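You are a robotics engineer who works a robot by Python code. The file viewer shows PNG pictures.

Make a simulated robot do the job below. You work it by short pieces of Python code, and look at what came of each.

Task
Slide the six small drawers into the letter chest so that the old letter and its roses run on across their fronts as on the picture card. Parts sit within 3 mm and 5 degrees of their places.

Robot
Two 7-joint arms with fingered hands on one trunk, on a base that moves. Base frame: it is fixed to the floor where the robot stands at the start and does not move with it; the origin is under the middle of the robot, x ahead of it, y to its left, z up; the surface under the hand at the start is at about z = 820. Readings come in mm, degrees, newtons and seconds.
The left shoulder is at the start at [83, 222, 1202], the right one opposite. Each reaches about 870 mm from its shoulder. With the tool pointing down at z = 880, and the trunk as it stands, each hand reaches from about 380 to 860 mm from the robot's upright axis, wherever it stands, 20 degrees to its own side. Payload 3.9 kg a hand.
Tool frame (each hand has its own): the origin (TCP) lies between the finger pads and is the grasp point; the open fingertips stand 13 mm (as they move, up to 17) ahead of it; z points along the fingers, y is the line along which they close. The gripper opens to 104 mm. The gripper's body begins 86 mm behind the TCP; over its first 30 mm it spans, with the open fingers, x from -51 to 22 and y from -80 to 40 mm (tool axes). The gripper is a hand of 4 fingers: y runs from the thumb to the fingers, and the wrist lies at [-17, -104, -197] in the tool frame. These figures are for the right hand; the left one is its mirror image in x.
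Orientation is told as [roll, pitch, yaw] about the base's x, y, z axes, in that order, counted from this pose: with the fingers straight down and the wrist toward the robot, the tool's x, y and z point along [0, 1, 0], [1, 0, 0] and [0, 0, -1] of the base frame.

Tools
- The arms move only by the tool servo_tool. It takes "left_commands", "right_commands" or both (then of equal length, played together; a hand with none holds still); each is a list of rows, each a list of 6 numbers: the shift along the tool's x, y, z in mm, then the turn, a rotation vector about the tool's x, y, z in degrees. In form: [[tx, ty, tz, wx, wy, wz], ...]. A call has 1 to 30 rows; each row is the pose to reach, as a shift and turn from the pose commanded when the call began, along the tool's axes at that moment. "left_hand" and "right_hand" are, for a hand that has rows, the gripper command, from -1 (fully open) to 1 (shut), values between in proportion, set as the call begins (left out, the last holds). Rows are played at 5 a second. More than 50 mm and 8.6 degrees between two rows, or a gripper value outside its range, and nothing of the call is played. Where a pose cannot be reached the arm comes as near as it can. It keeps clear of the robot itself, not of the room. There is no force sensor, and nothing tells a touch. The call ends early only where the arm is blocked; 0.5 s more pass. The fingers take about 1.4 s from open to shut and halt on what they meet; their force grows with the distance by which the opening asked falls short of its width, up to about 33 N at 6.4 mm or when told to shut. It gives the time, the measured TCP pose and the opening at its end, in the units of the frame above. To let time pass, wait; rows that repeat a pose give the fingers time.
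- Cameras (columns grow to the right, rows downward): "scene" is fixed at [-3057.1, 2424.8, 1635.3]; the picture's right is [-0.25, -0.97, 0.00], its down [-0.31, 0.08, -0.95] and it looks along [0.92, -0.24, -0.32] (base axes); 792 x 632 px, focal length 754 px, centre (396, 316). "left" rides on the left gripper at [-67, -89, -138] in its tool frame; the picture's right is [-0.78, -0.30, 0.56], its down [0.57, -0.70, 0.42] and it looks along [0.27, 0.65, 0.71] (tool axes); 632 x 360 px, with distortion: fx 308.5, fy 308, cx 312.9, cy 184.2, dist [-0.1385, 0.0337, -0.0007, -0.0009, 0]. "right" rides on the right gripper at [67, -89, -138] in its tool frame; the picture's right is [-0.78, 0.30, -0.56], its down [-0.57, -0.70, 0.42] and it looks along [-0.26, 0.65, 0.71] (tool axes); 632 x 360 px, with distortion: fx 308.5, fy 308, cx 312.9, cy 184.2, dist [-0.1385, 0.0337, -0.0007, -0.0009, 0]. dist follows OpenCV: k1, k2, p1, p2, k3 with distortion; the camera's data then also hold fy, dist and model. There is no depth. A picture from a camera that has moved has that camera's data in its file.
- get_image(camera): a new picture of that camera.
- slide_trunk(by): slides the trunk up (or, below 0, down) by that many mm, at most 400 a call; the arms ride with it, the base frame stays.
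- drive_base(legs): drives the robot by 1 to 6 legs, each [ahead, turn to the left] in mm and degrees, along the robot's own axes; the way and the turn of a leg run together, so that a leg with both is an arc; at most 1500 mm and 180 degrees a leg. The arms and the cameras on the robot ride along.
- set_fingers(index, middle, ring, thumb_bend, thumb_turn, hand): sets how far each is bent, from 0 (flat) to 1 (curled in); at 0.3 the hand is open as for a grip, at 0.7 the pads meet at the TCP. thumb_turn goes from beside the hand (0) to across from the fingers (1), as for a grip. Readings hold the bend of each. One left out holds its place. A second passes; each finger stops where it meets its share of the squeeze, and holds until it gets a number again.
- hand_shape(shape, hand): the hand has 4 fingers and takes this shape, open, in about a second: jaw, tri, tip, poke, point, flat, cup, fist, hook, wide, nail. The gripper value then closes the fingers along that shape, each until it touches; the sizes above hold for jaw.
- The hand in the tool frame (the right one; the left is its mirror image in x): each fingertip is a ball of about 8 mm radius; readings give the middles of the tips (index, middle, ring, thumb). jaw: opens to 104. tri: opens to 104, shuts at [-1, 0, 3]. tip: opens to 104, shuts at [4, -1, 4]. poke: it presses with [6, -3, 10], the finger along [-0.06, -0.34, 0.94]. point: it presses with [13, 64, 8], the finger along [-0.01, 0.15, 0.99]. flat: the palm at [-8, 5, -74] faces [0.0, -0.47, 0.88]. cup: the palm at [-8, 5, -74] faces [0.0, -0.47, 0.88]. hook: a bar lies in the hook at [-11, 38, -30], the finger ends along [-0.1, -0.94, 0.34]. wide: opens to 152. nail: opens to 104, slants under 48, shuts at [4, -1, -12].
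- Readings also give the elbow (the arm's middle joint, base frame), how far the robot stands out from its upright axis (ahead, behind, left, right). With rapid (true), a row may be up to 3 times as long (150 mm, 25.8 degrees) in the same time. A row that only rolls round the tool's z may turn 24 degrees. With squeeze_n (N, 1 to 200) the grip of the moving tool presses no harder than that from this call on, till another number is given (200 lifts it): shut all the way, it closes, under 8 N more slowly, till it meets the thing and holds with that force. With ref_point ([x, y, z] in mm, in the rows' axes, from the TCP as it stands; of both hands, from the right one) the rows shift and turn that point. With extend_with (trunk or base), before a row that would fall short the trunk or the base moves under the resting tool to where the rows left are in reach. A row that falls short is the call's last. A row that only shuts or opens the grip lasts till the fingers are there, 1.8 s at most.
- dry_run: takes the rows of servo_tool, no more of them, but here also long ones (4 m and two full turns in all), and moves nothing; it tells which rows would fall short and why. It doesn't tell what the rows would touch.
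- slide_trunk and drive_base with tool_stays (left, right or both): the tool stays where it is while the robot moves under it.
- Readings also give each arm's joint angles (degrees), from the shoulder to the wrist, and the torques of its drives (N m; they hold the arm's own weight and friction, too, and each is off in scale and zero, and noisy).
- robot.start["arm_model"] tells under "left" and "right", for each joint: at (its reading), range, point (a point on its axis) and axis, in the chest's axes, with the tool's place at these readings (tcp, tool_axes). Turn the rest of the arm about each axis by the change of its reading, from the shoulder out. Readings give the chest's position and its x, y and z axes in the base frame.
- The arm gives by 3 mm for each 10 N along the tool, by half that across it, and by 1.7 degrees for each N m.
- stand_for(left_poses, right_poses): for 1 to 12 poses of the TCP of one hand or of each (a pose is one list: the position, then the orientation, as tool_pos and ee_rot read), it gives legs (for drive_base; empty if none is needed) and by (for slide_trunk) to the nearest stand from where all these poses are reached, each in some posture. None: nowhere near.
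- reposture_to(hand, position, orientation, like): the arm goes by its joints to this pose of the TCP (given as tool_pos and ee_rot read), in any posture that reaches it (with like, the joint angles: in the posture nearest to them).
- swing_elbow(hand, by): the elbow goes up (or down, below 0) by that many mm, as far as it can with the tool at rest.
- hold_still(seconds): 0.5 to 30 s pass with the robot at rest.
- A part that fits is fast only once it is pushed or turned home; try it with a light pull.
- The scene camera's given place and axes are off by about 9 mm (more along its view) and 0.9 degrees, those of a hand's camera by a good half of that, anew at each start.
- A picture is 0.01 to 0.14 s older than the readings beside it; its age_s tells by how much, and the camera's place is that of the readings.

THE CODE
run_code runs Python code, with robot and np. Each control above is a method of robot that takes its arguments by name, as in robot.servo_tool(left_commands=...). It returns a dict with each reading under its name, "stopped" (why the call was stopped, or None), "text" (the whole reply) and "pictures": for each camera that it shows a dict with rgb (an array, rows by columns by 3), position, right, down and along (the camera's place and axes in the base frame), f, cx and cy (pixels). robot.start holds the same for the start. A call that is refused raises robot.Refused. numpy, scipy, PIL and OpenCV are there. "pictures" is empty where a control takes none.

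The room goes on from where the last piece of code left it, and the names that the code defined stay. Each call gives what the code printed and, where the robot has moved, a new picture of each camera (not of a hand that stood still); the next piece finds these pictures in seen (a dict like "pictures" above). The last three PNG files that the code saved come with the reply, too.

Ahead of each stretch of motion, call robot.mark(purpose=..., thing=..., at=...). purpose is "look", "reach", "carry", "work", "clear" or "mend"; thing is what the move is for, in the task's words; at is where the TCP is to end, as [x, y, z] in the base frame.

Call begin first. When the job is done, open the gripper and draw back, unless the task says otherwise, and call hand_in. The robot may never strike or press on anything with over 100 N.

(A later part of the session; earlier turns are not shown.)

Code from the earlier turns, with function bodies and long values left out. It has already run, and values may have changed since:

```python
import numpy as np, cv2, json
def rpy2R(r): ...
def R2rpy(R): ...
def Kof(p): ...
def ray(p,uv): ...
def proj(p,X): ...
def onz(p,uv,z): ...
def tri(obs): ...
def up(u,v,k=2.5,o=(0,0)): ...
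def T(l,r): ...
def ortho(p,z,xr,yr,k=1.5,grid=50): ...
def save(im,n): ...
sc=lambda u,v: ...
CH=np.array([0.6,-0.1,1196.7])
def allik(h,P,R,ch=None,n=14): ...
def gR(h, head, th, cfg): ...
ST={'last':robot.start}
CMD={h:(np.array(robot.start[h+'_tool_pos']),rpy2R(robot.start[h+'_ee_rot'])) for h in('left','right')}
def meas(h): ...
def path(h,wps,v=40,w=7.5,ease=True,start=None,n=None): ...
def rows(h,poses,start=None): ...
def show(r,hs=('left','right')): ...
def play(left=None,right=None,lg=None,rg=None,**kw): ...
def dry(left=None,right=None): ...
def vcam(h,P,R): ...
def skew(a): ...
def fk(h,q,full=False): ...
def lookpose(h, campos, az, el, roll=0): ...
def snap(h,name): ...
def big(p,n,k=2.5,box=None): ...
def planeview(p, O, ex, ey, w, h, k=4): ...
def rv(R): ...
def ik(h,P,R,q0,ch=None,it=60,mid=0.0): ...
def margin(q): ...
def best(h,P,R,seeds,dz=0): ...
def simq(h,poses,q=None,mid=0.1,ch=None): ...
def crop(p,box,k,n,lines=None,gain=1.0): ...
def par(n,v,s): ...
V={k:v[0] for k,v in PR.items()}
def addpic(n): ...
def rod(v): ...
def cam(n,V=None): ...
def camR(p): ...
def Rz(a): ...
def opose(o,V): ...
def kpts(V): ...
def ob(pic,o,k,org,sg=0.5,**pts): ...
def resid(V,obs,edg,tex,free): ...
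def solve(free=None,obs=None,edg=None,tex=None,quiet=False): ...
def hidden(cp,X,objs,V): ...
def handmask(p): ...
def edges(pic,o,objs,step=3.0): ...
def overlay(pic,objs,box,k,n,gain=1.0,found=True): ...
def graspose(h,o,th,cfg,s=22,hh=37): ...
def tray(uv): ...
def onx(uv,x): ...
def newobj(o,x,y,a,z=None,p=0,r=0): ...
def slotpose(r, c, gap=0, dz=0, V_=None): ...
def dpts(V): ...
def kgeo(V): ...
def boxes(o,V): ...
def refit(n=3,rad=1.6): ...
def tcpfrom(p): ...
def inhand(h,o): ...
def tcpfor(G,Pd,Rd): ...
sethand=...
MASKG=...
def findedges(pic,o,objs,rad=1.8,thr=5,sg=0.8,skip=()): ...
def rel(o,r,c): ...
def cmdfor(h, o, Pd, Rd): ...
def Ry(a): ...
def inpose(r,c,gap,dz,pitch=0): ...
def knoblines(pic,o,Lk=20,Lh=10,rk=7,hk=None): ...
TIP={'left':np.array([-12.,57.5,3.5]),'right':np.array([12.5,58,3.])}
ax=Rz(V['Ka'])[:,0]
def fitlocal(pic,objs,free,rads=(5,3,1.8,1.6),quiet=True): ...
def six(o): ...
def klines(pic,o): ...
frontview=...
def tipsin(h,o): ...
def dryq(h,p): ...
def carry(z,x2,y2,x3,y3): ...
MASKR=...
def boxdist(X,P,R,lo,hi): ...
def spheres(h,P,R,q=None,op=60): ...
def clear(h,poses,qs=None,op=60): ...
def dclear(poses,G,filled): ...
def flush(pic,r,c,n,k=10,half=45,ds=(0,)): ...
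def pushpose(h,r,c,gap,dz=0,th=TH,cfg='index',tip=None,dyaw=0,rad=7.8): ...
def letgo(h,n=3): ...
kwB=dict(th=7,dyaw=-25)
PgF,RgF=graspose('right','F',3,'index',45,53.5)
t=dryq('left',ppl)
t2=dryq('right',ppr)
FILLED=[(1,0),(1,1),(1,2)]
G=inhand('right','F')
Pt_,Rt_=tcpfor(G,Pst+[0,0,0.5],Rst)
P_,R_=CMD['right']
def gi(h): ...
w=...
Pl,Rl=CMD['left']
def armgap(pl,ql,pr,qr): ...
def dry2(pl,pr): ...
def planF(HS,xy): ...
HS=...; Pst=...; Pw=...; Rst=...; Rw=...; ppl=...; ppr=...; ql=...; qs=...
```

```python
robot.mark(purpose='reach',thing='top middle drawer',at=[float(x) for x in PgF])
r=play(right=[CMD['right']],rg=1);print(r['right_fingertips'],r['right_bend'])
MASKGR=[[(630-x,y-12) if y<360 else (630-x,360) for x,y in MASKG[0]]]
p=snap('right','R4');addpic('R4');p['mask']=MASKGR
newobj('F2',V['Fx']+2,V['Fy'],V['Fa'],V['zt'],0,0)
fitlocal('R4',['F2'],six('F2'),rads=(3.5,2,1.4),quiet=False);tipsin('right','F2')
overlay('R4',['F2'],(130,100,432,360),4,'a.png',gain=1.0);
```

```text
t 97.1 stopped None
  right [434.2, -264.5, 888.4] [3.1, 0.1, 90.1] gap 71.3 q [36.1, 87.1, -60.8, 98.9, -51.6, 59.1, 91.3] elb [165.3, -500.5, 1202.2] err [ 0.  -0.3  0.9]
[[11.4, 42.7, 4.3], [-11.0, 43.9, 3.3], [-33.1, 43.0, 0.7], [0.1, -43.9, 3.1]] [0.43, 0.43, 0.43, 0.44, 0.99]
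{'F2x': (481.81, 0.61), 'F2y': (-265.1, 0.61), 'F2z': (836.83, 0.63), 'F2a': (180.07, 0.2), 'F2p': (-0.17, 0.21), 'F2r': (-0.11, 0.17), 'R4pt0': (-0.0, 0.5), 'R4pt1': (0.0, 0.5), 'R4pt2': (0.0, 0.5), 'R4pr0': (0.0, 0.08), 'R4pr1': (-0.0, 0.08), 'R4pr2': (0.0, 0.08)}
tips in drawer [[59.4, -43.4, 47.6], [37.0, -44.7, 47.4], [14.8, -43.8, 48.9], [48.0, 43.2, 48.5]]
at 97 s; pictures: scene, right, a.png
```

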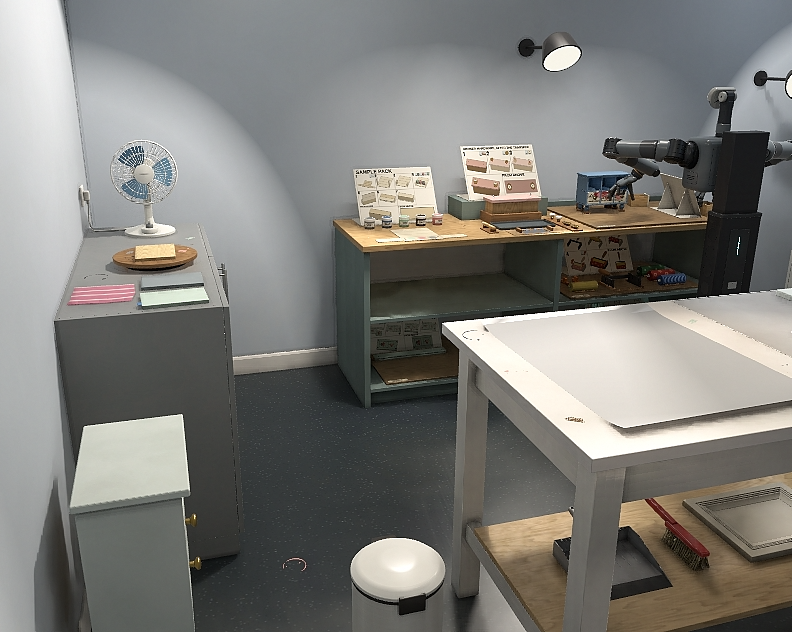

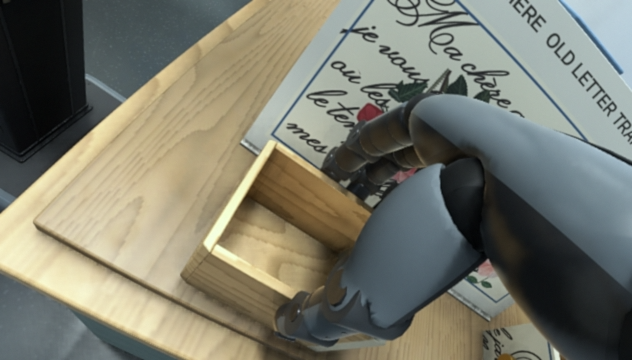

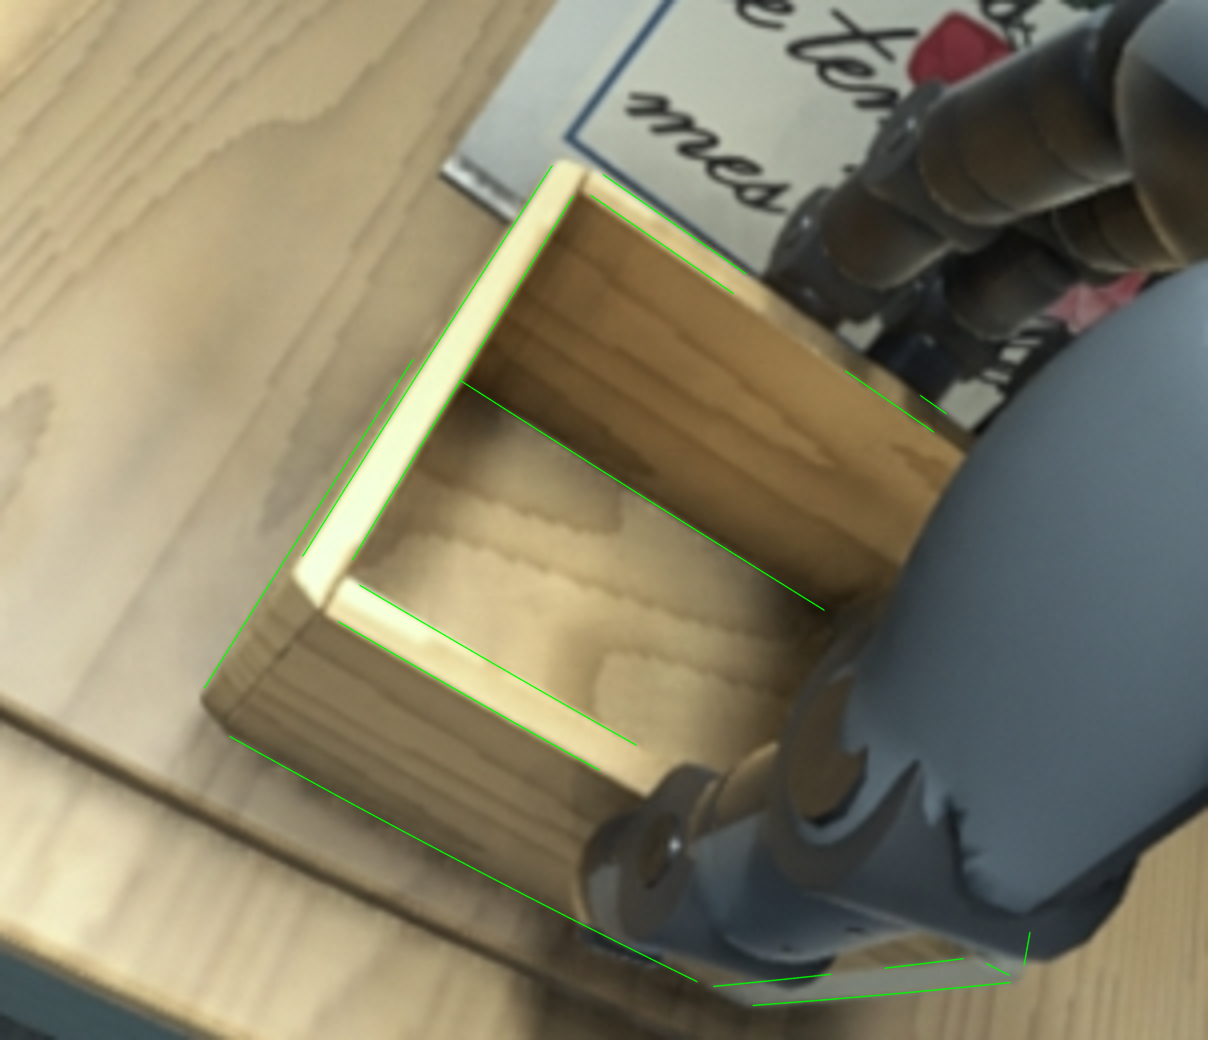

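```python
P_,R_=CMD['right'];Pt_=np.array([440,110,P_[2]])
w=[(P_+[4,-2,80],R_),(np.array([465,-215,1098]),R_),(np.array([475,-100,1122]),R_),(np.array([465,15,1090]),R_),(Pt_+[0,-3,60],R_)]
ppr=path('right',w,v=42)
t=dry2(ppl,ppr+[(Pt_,R_)]);print(t)
if 'every row' in t:
    robot.mark(purpose='carry',thing='top middle drawer',at=[float(x) for x in Pt_])
    r=play(left=ppl,right=ppr);print(r['right_fingertips'])
    p=snap('right','R5');addpic('R5');p['mask']=MASKGR
    qs=simq('right',[(Pt_+[0,0,z],R_) for z in(40,20,0)],mid=0);print(clear('right',[(Pt_+[0,0,z],R_) for z in(40,20,0)],qs),fk('right',qs[-1][0],True)[2][3]+CH)
```

```text
every row is in reach
t 101.0 stopped None
  left [470.8, 403.0, 985.0] [19.8, 0.2, 60.0] gap 103.6 q [77.1, 92.8, -90.8, 128.1, 61.8, -98.3, 107.2] elb [188.8, 486.4, 1276.5] err [ 0.8  3.  -0. ]
  right [440.9, 107.4, 948.4] [3.1, 0.0, 90.2] gap 70.5 q [71.3, 39.1, -73.3, 91.9, -79.2, 52.2, 148.8] elb [356.3, -322.5, 1160.8] err [0.9 0.4 0.9]
[[11.4, 42.7, 4.3], [-10.6, 42.2, 3.3], [-33.4, 41.7, 0.0], [2.1, -43.9, 3.4]]
{} [ 352.1 -313.2 1127.2]
at 101 s; pictures: scene, right, left
```

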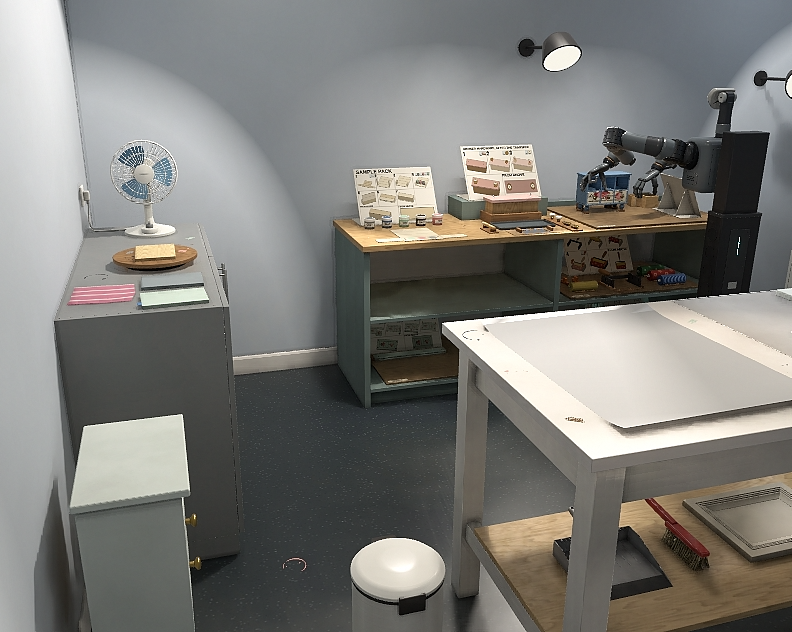

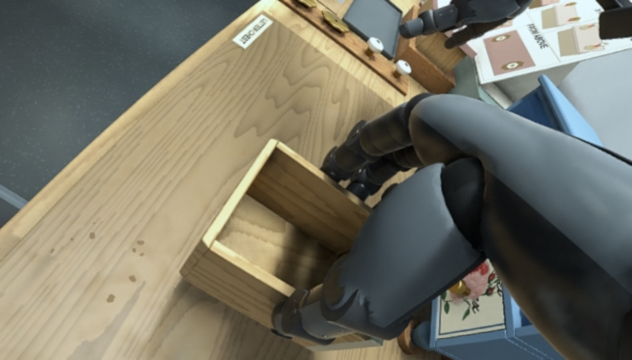

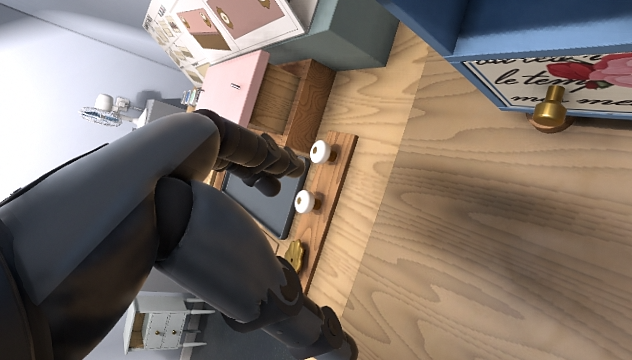

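```python
pp=path('right',[(Pt_+[0,0,12],R_)],v=20,ease=False)+[(Pt_+[0,0,4],R_),(Pt_,R_)]
r=play(right=pp)
p=snap('right','R6');addpic('R6');p['mask']=MASKGR
Pt2,Rt2=meas('right');Gf=(np.array([0,0,0.]),None)
Pf=Pt2+Rz(180.1)@np.array([-47,0,0]);newobj('F3',Pf[0],Pf[1],180.1)
fitlocal('R6',['F3'],['F3x','F3y','F3a'],rads=(3.5,2,1.4),quiet=False)
overlay('R6',['F3','K'],(130,0,632,360),3,'a.png')
THR=31
PgE,RgE=graspose('right','E',THR,'ring',25,52.5);PhE=PgE+[-6,-4,65]
P_,R_=CMD['right'];lg_=letgo('right')
w=[(P_+[2,-4,70],R_),(np.array([480,10,1060]),rpy2R([-3,0,90])),(np.array([540,-110,1095]),rpy2R([-12,0,90])),(np.array([630,-235,1050]),rpy2R([-24,0,91])),(PhE,RgE)]
ppr=lg_+path('right',w,v=42,start=lg_[-1]);qs=simq('right',ppr+[(PgE,RgE)],mid=0)
print(len(ppr),qs[-1][0].round(),clear('right',ppr,qs),clear('right',[(PgE+[0,0,z],RgE) for z in(0,20,40)]))
PgF,RgF=graspose('left','F3',THR,'ring',25,52.5);PhF=PgF+[0,0,62]
ppl=[CMD['left']]*9+path('left',[(np.array([450,250,970]),gR('left',163,26,'ring')),(PhF,RgF)],v=36);ql=simq('left',ppl+[(PgF,RgF)],mid=.1)
print(len(ppl),ql[-1][0].round(),clear('left',ppl+[(PgF,RgF)],ql),armgap(ppl,ql,ppr,qs));print(dry2(ppl+[(PgF,RgF)],ppr+[(PgE,RgE)]))
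```

```text
t 102.2 stopped None
  right [440.6, 111.6, 889.5] [3.1, 0.0, 90.2] gap 70.5 q [66.8, 35.7, -76.5, 87.8, -81.9, 47.8, 145.3] elb [350.8, -311.2, 1133.0] err [0.6 1.6 2. ]
{'F3x': (486.77, 0.55), 'F3y': (109.18, 0.56), 'F3a': (179.08, 0.15), 'R6pt0': (-0.93, 0.45), 'R6pt1': (0.83, 0.46), 'R6pt2': (1.32, 0.39), 'R6pr0': (-0.05, 0.07), 'R6pr1': (-0.14, 0.07), 'R6pr2': (0.05, 0.08)}
20 [ 45.  58. -53.  62. -58.  50.  65.] {('card', 'finger'): (29, 19)} {('card', 'finger'): (0, 0)}
19 [ 104.   26. -117.   89.  121.  -95.  145.] {} (119, 5, 'cam', 'finger')
every row is in reach
at 102 s; pictures: scene, right, a.png
```

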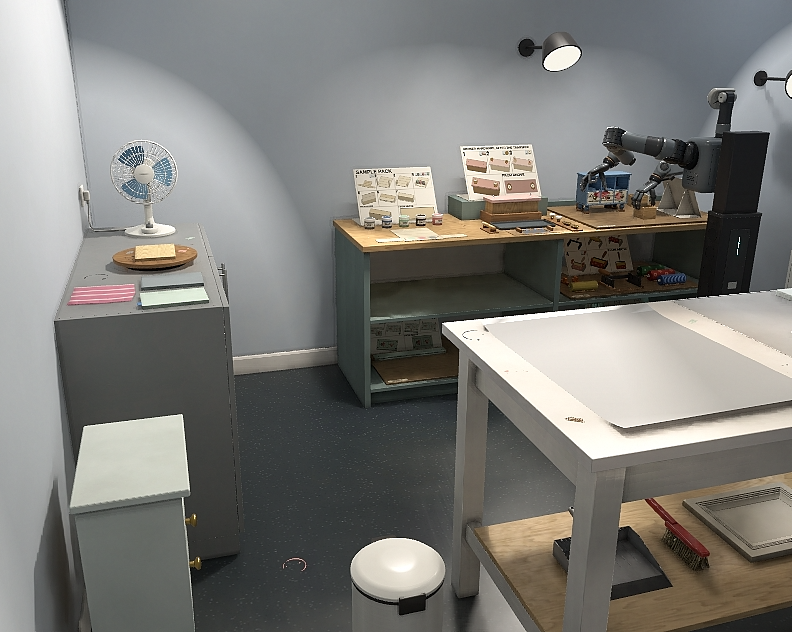

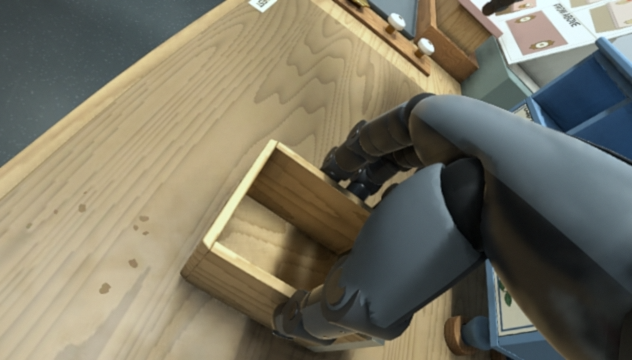

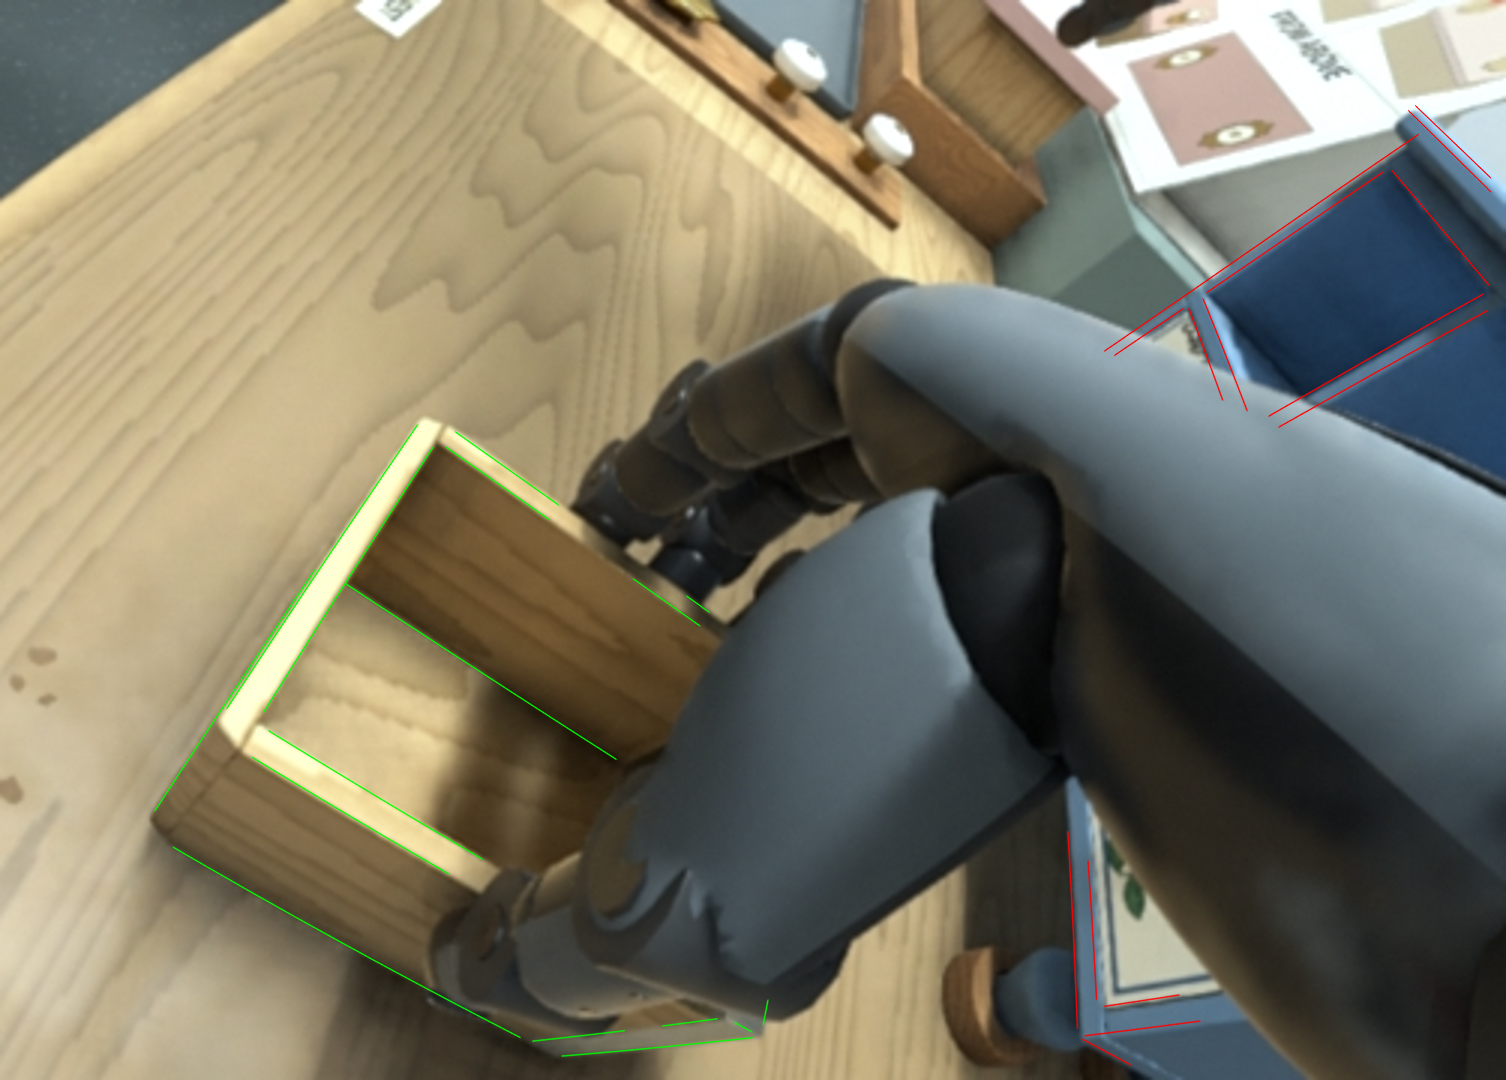

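```python
robot.mark(purpose='reach',thing='top middle drawer',at=[float(x) for x in PhF])
r=play(left=ppl,right=ppr,rg=-1);print(r['left_fingertips'],r['right_fingertips'])
p=snap('left','L25');addpic('L25');p=snap('right','R7');addpic('R7')
newobj('F4',V['F3x'],V['F3y'],V['F3a'])
fitlocal('L25',['F4'],['F4x','F4y','F4a'],rads=(3,2,1.4),quiet=False)
overlay('L25',['F4'],(250,100,560,360),4,'a.png',gain=1.2);overlay('R7',['E','A'],(0,0,432,360),3,'b.png',gain=1.2)
save(np.clip(frontview('L25','F4')*1.4,0,255).astype(np.uint8),'c.png')
```

```text
t 111.4 stopped None
  left [459.6, 108.8, 949.1] [30.7, 0.0, 88.9] gap 103.6 q [107.6, 32.9, -111.7, 94.2, 122.3, -102.1, 146.6] elb [364.3, 240.2, 1313.5] err [-2.2 -0.8  0.6]
  right [675.4, -262.7, 950.3] [-31.2, 0.1, 91.5] gap 94.1 q [48.6, 64.9, -52.3, 68.3, -57.9, 52.6, 71.1] elb [255.4, -446.4, 1145.1] err [ 0.9 -1.6 -1.2]
[[-11.6, 59.0, 3.3], [10.3, 60.0, 3.6], [30.8, -7.0, -53.0], [0.7, -60.0, 0.8]] [[13.0, 58.8, 4.0], [-10.6, 60.0, 3.5], [-35.1, 59.3, -0.4], [0.5, -59.7, 0.5]]
{'F4x': (486.39, 0.6), 'F4y': (108.29, 0.57), 'F4a': (179.41, 0.16), 'L25pt0': (-0.27, 0.36), 'L25pt1': (-0.02, 0.5), 'L25pt2': (-0.14, 0.46), 'L25pr0': (0.01, 0.08), 'L25pr1': (-0.04, 0.06), 'L25pr2': (-0.01, 0.07)}
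at 111 s; pictures: scene, right, left, a.png, b.png, c.png
```

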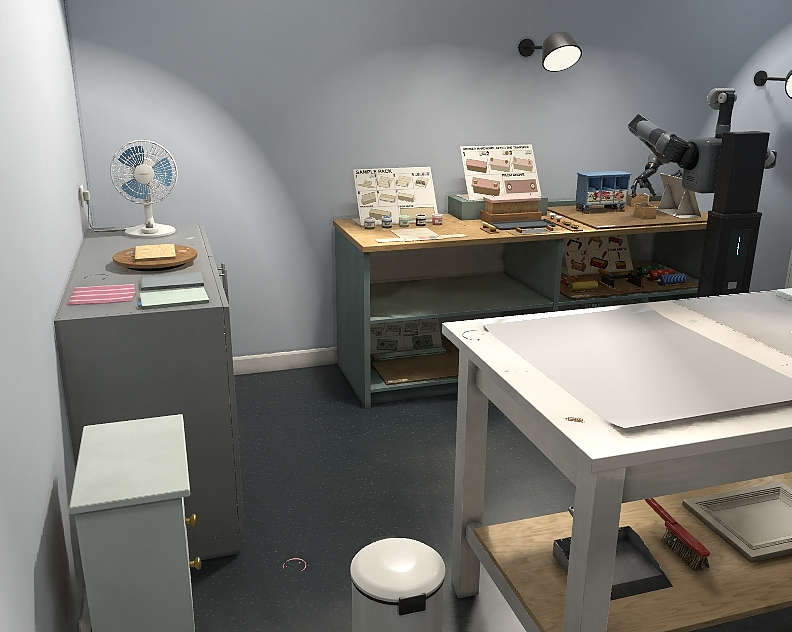

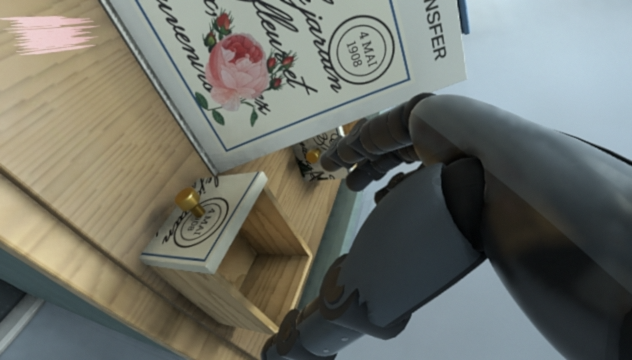

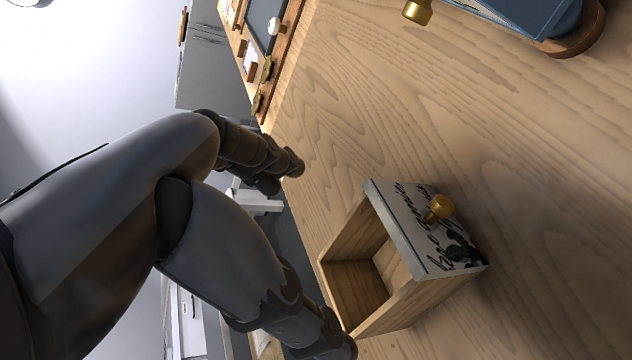

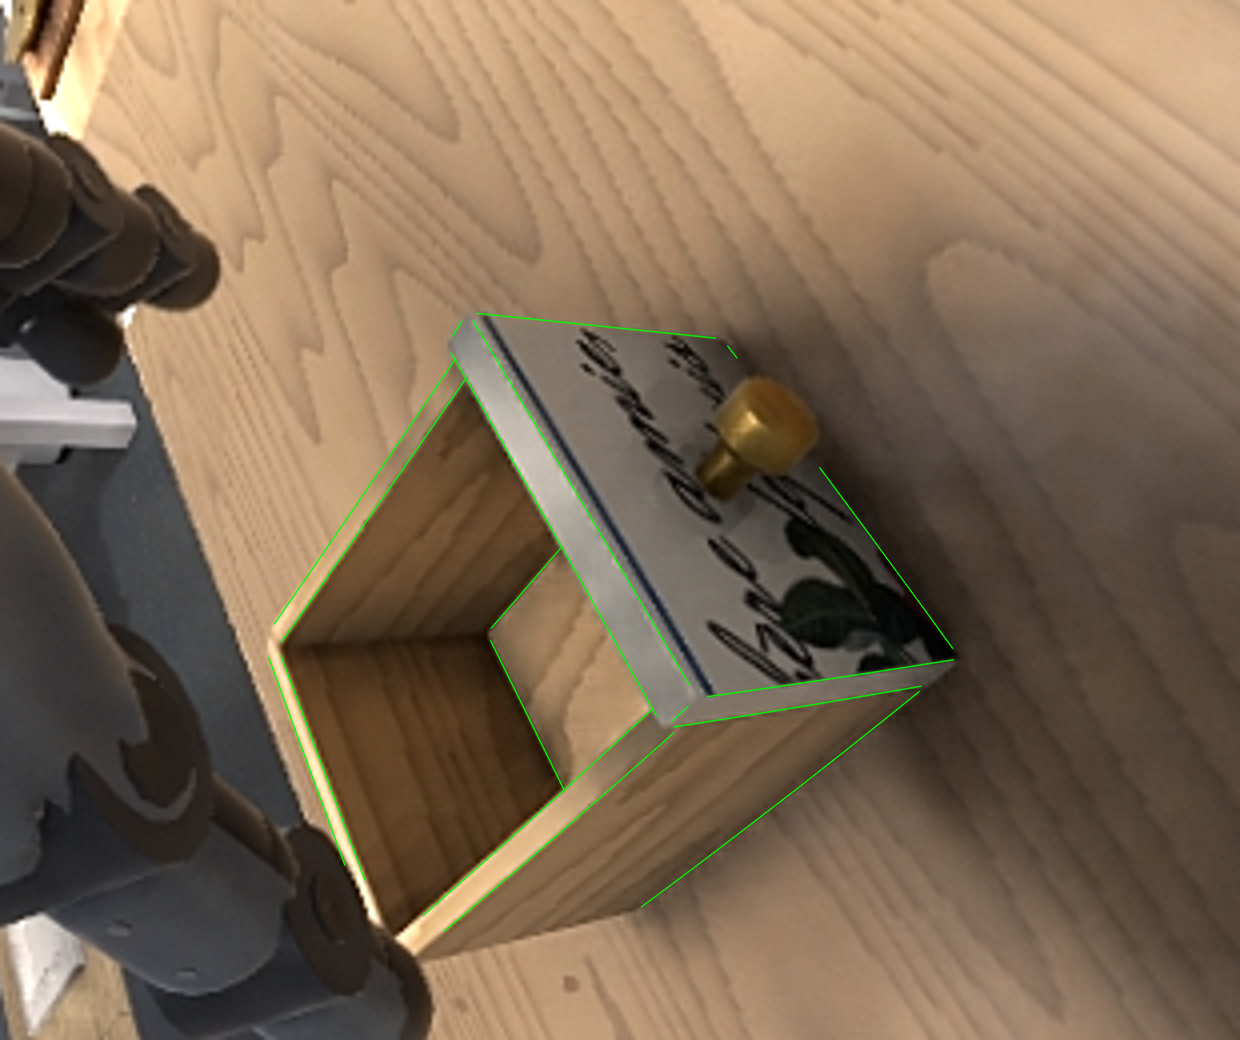

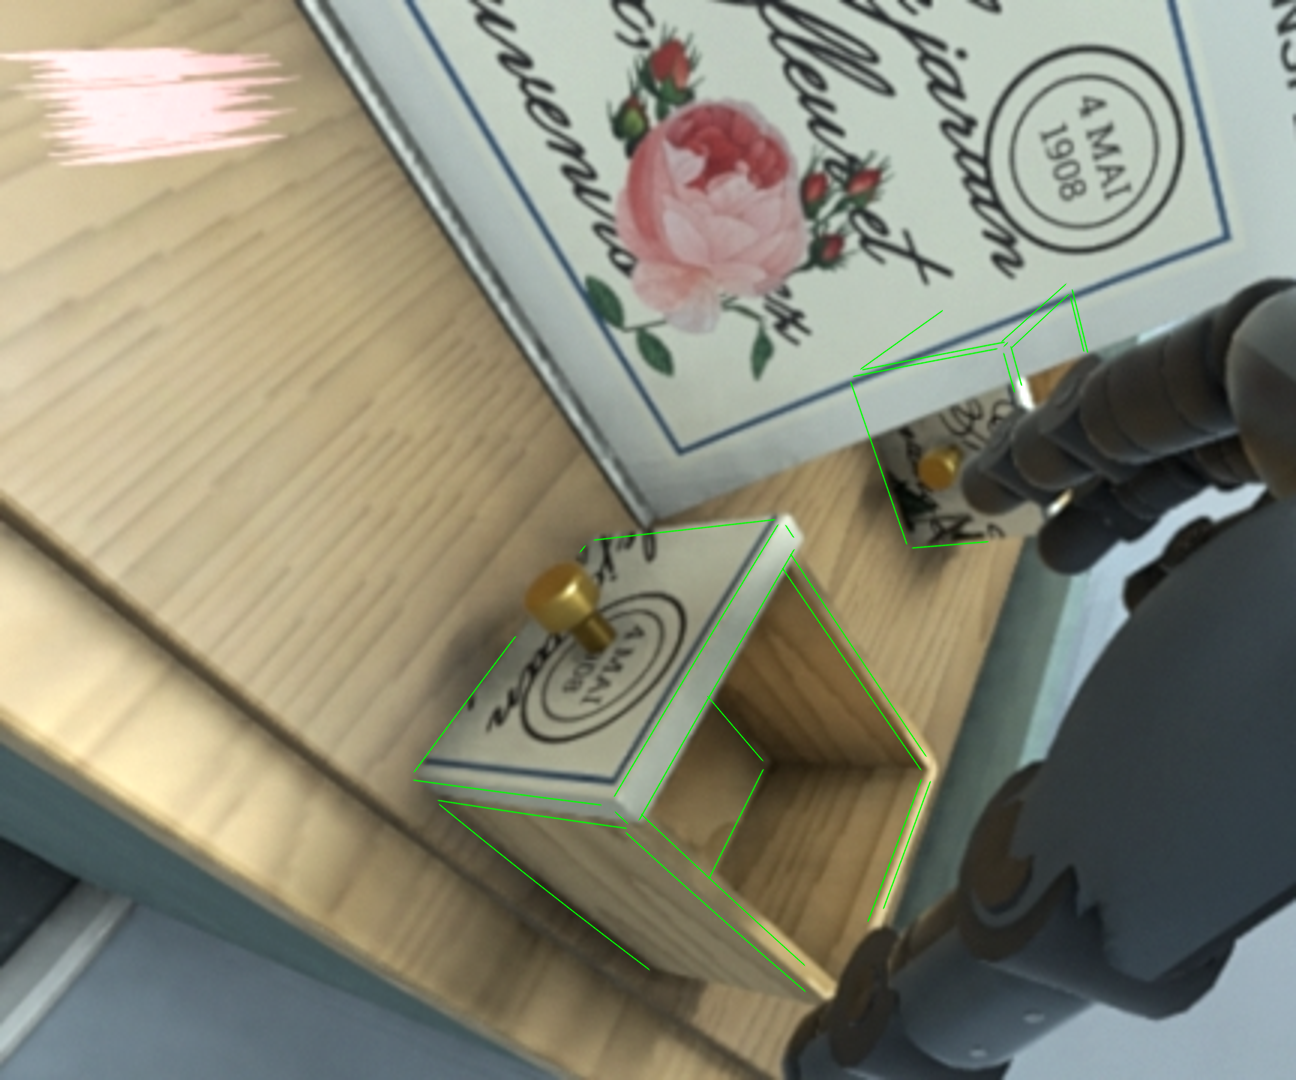

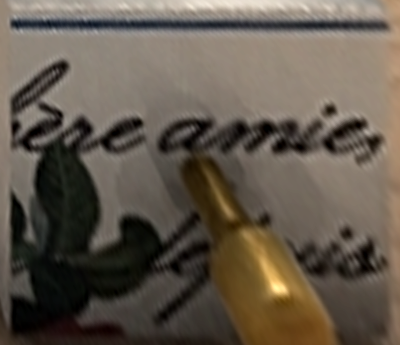

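```python
PgF,RgF=graspose('left','F4',THR,'ring',24.5,52.5)
robot.mark(purpose='reach',thing='top middle drawer',at=[float(x) for x in PgF])
r=play(left=path('left',[(PgF,RgF)],v=18))
e=np.array(r['left_tool_pos'])-PgF
if np.abs(e).max()<3.5:
    r=play(left=[CMD['left']],lg=1,squeeze_n=200);print(r['left_fingertips'],r['left_bend'])
p=snap('left','L26');addpic('L26');p['mask']=MASKR
newobj('F5',V['F4x'],V['F4y'],V['F4a'],V['zt'],0,0)
overlay('L26',['F5'],(230,120,460,360),5,'a.png',gain=1.6);
```

```text
t 113.0 stopped None
  left [462.0, 109.6, 885.8] [31.0, -0.1, 89.3] gap 103.6 q [100.5, 28.1, -113.6, 89.3, 118.1, -98.3, 147.0] elb [377.8, 231.1, 1271.3] err [ 0.1  1.1 -0.7]
t 114.3 stopped None
  left [462.1, 109.6, 886.2] [31.0, -0.1, 89.3] gap 82.7 q [100.6, 28.2, -113.5, 89.3, 118.1, -98.3, 147.0] elb [377.8, 231.1, 1271.3] err [ 0.2  1.1 -0.3]
[[-10.7, 46.7, 3.0], [10.8, 41.8, 4.3], [30.8, -7.0, -53.0], [0.0, -55.9, 1.3]] [0.39, 0.44, 0.95, 0.35, 0.98]
at 114 s; pictures: scene, left, a.png
```

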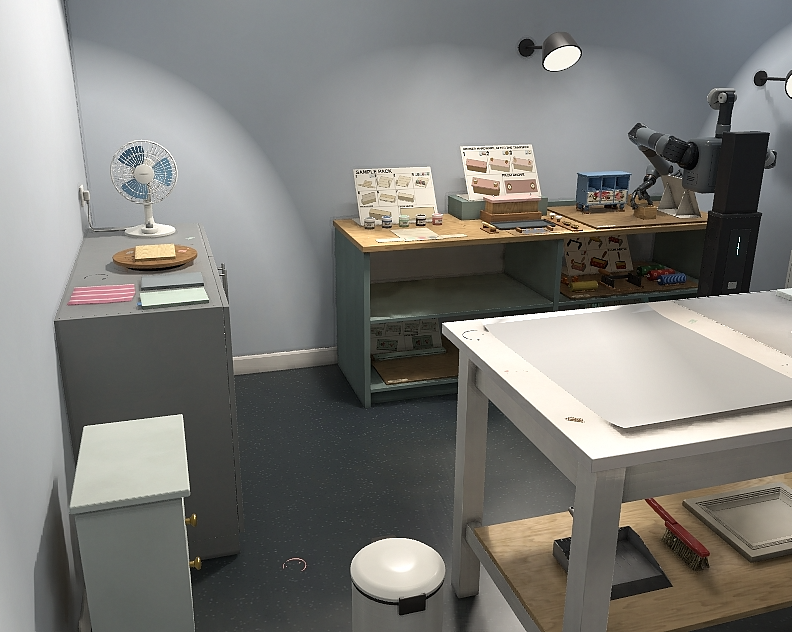

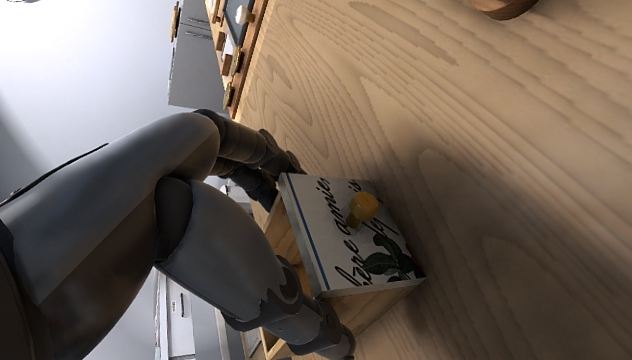

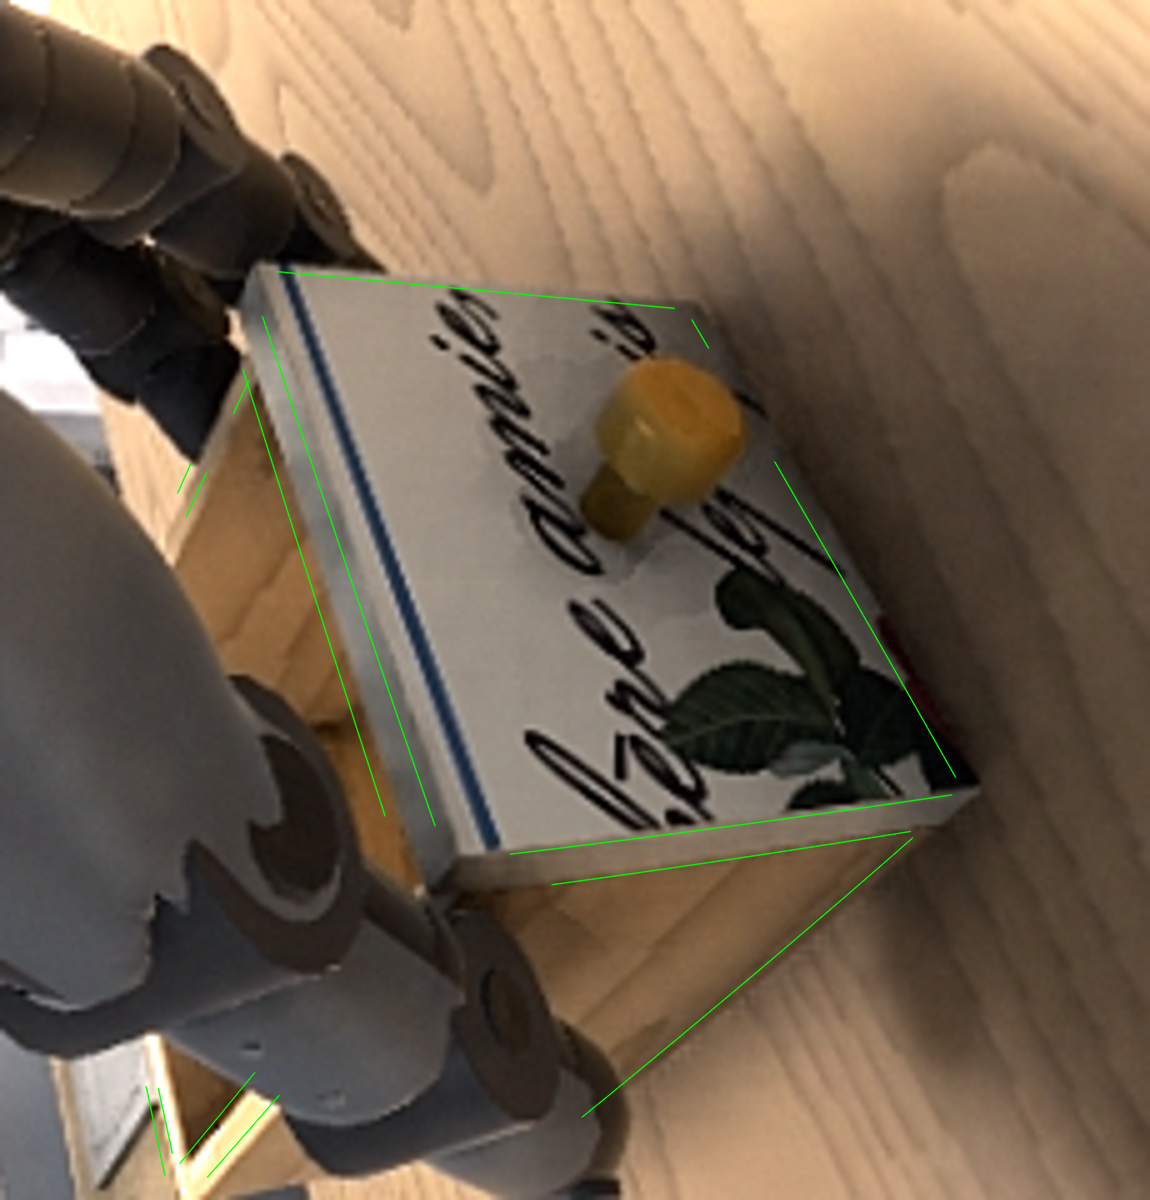

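```python
THR=24
PgF,RgF=graspose('left','F4',THR,'ring',31,54)
robot.mark(purpose='mend',thing='top middle drawer',at=[float(x) for x in PgF])
lg_=letgo('left',2)
r=play(left=lg_+path('left',[(PgF,RgF)],start=lg_[-1],v=4,w=3,ease=False),lg=-1)
r=play(left=[CMD['left']],lg=1);print(r['left_fingertips'],r['left_bend'])
p=snap('left','L26');p['mask']=MASKR
overlay('L26',['F5'],(230,120,460,360),5,'a.png',gain=1.6);
```

```text
t 116.4 stopped None
  left [455.8, 108.6, 888.2] [24.3, 0.0, 89.4] gap 103.3 q [104.4, 30.6, -115.1, 97.7, 116.2, -92.6, 154.3] elb [372.9, 238.9, 1293.4] err [ 0.4 -0.   0.2]
t 117.9 stopped None
  left [455.8, 109.0, 887.9] [23.9, 0.1, 89.4] gap 72.5 q [104.4, 30.7, -115.2, 98.0, 115.9, -92.2, 154.6] elb [372.8, 238.8, 1295.1] err [ 0.4  0.4 -0.1]
[[-10.2, 43.2, 4.6], [10.9, 42.7, 3.8], [30.8, -7.0, -53.0], [0.4, -45.6, 2.7]] [0.43, 0.43, 0.95, 0.41, 0.99]
at 118 s; pictures: scene, left, a.png
```

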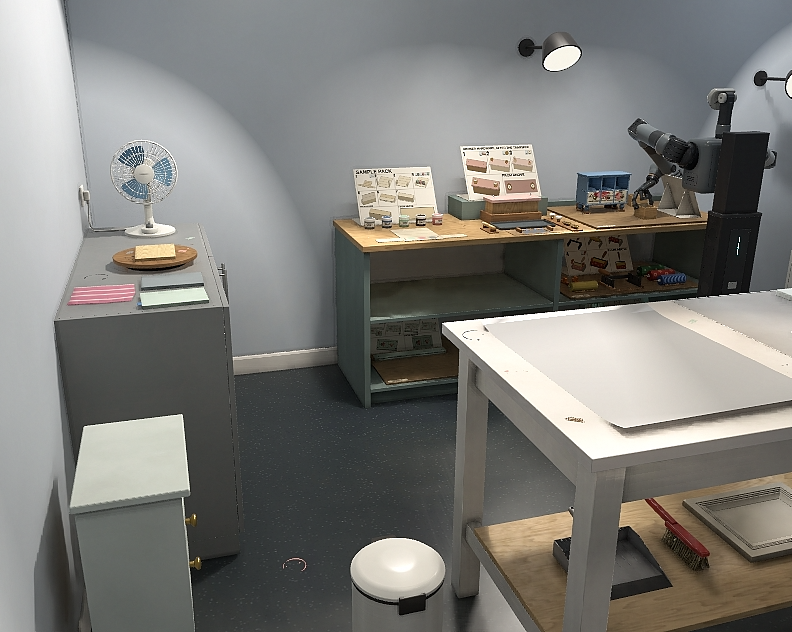

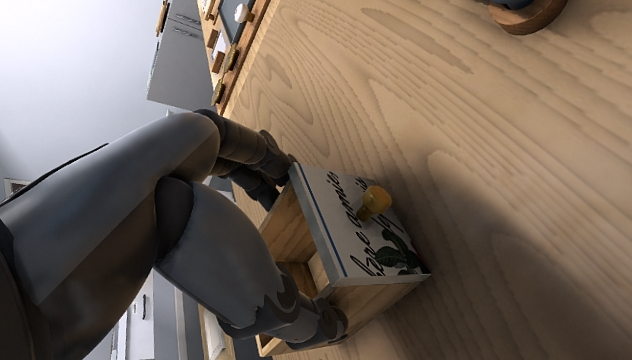

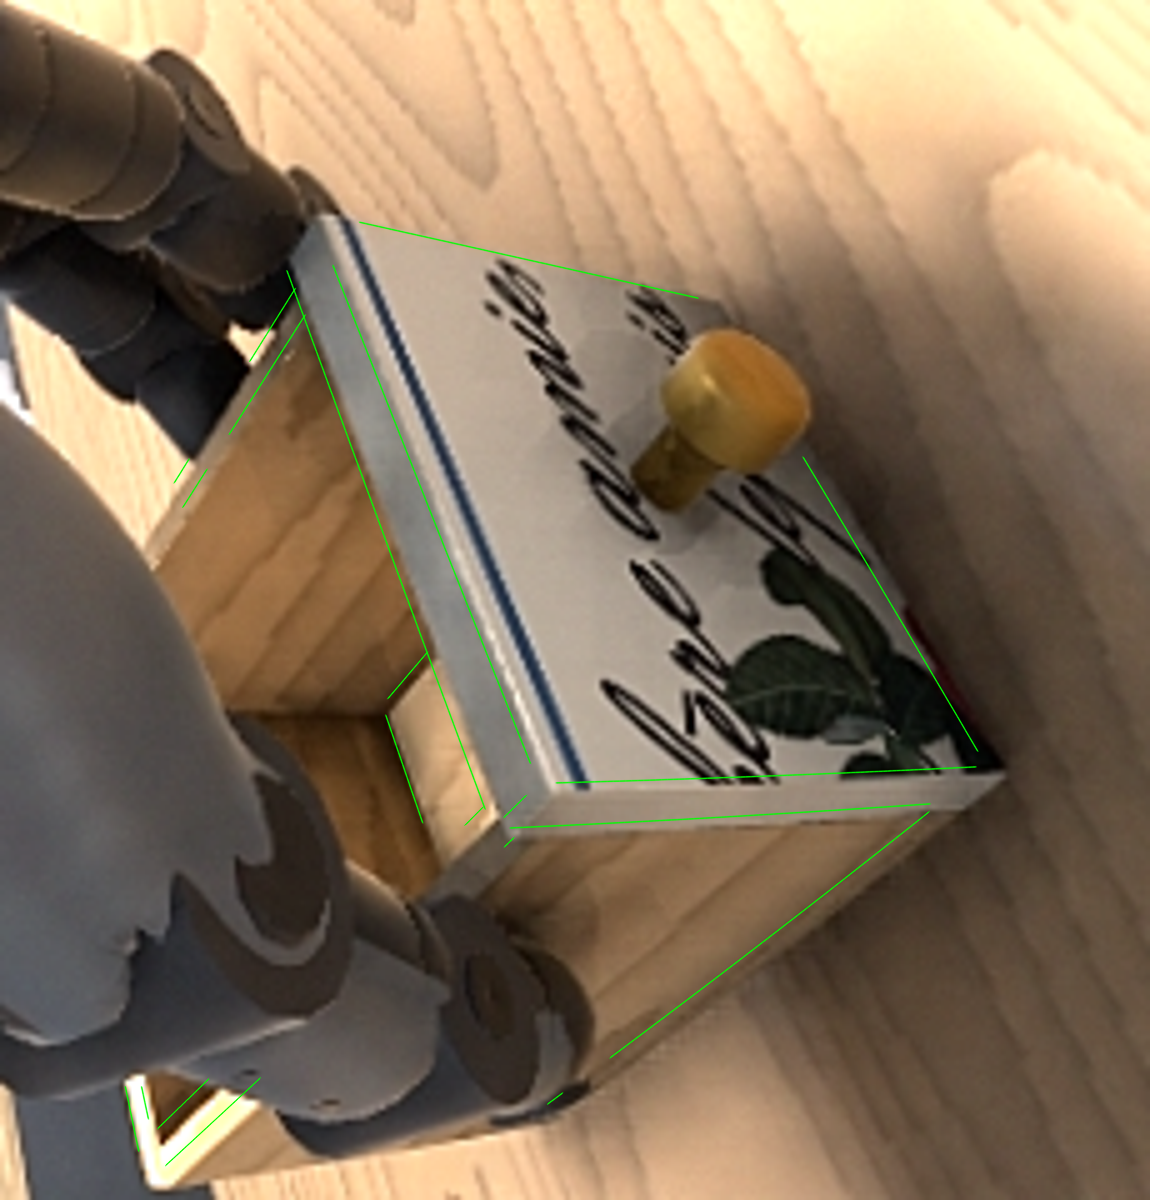

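```python
ob('L26','F5',5,(230,120),sg=.6,FTR=(320,212),PTR=(288,258),FBR=(722,302),FBL=(1006,775),FTL=(551,790),PTL=(512,838),PBL=(962,808),BTL=(152,1188))
fitlocal('L26',['F5'],six('F5'),rads=(.05,1.2,1.2),quiet=False);tipsin('left','F5')
G=inhand('left','F5')
Pd,Rd=slotpose(0,1,119,3.3);Ps,Rs=tcpfor(G,Pd,Rd);print(Ps,R2rpy(Rs))
P_,R_=CMD['left']
def gl(h): return gR('left',h,THR,'ring')
ins=[tcpfor(G,*slotpose(0,1,g,3)) for g in(85,55)]
for nm,w in dict(a=[(P_+[3,2,45],R_),(np.array([500,135,985]),gl(138)),(np.array([530,160,1015]),gl(95)),(np.array([515,205,1020]),gl(48)),(Ps,Rs)],
   b=[(P_+[3,2,45],R_),(np.array([510,110,985]),gl(138)),(np.array([535,110,1015]),gl(95)),(np.array([515,160,1020]),gl(45)),(Ps,Rs)]).items():
    pp=path('left',w,v=28,w=7.8);qs=simq('left',pp,mid=0)
    print(nm,len(pp),clear('left',pp,qs,op=45),dclear(pp,G,FILLED),max(q[3] for q,_,_ in qs).round(),qs[-1][0].round());print('  ',dryq('left',pp+ins))
```

```text
{'F5x': (488.51, 0.59), 'F5y': (105.96, 0.58), 'F5z': (834.79, 0.56), 'F5a': (179.86, 0.13), 'F5p': (0.06, 0.12), 'F5r': (0.01, 0.13), 'L26pt0': (0.0, 0.5), 'L26pt1': (-0.0, 0.5), 'L26pt2': (0.0, 0.5), 'L26pr0': (0.0, 0.08), 'L26pr1': (0.0, 0.08), 'L26pr2': (0.0, 0.08)}
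tips in drawer [[24.9, -46.1, 44.7], [43.8, -45.7, 54.0], [39.3, 3.9, 114.1], [34.5, 42.6, 50.9]]
[ 513.2  239.3 1015.1] [ 24.    0.1 -88.5]
a 27 {('chest', 'finger'): (2, 12)} {(1, 2): (35, 9), 'chest': (10, 21), 'top': (5, 21), (1, 1): (36, 26), (1, 0): (51, 24)} 141.0 [ 128.   98. -134.  126.  131.  -32.  -76.]
   every row is in reach
b 27 {('chest', 'finger'): (1, 10), ('chest', 'ring'): (30, 13)} {(1, 2): (40, 14), 'chest': (12, 22), 'top': (6, 21), (1, 1): (36, 26), (1, 0): (53, 26)} 141.0 [ 127.   99. -133.  126.  130.  -32.  -75.]
   every row is in reach
at 120 s; pictures: scene, left
```

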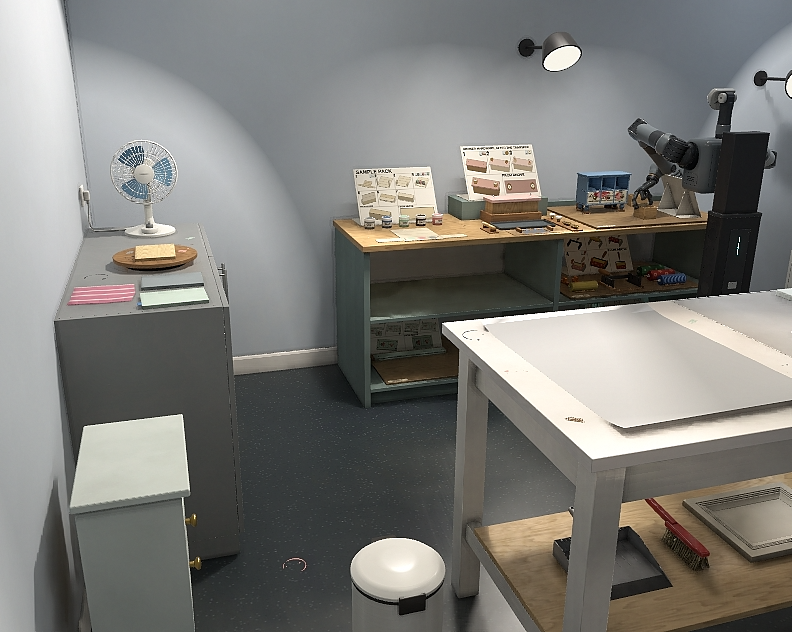

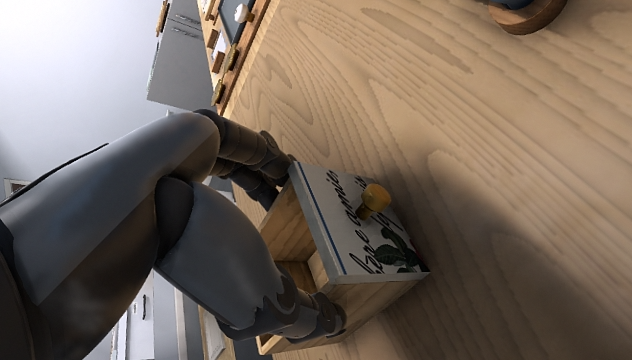

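```python
Pd,Rd=slotpose(0,1,121,3.3);Ps,Rs=tcpfor(G,Pd,Rd)
cands={}
for nm,w in dict(c=[(P_+[3,0,45],R_),(np.array([490,90,965]),gl(138)),(np.array([505,80,980]),gl(95)),(np.array([503,120,1000]),gl(48)),(np.array([503,190,1012]),gl(15)),(Ps,Rs)],
   d=[(P_+[3,0,45],R_),(np.array([490,110,955]),gl(138)),(np.array([505,115,965]),gl(95)),(np.array([502,140,990]),gl(45)),(np.array([503,200,1010]),gl(13)),(Ps,Rs)]).items():
    pp=path('left',w,v=30,w=8);qs=simq('left',pp,mid=0);cands[nm]=pp
    print(nm,len(pp),clear('left',pp,qs,op=45),dclear(pp,G,FILLED),max(q[3] for q,_,_ in qs).round(),[int(q[5]) for q,_,_ in qs[-9:]],qs[-1][0].round());print('  ',dryq('left',pp+ins))
```

```text
c 26 {} {(1, 2): (23, 17), 'chest': (21, 25), 'top': (16, 25), (1, 1): (36, 24), (1, 0): (53, 25)} 140.0 [-49, -42, -34, -24, -19, -17, -21, -28, -31] [ 128.   99. -134.  127.  130.  -32.  -75.]
   every row is in reach
d 26 {} {(1, 2): (14, 18), 'chest': (21, 25), 'top': (16, 25), (1, 1): (36, 24), (1, 0): (53, 25)} 140.0 [-47, -40, -31, -24, -19, -17, -21, -28, -31] [ 128.   99. -134.  127.  130.  -32.  -75.]
   every row is in reach
at 122 s; pictures: scene
```

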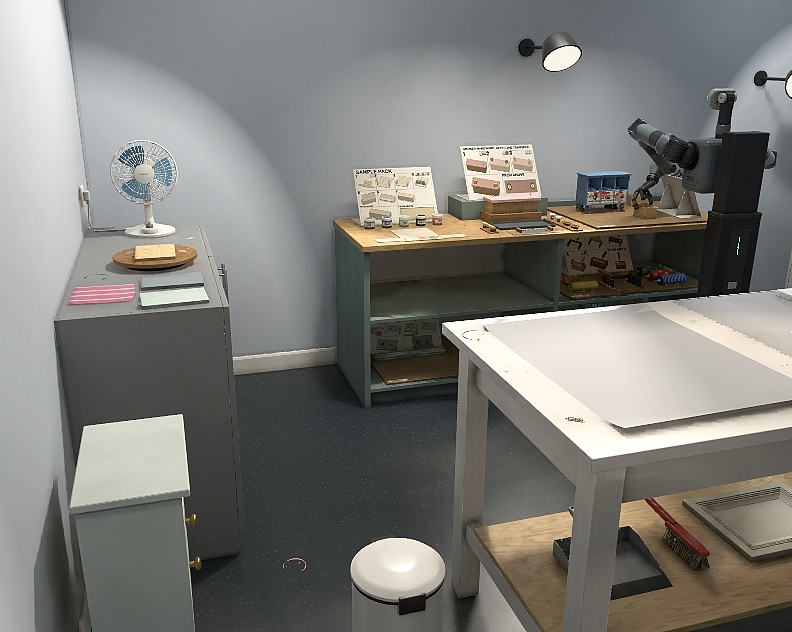

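```python
robot.mark(purpose='carry',thing='top middle drawer',at=[float(x) for x in Ps])
r=play(left=cands['c']);print(r['left_fingertips'])
p=snap('left','L27');addpic('L27');p['mask']=MASKR;sethand('F6','left',G)
overlay('L27',['F6','K'],(100,60,460,360),4,'a.png',gain=1.3);
```

```text
t 127.8 stopped None
  left [511.1, 239.8, 1014.2] [24.1, 0.0, -88.7] gap 65.6 q [114.0, 101.5, -119.7, 127.7, 126.3, -33.7, -72.6] elb [145.9, 482.6, 1321.1] err [-0.1  0.6 -0.9]
[[-11.0, 42.3, 4.5], [11.1, 42.5, 3.5], [29.6, -4.9, -64.3], [-0.2, -42.8, 3.0]]
at 128 s; pictures: scene, left, a.png
```

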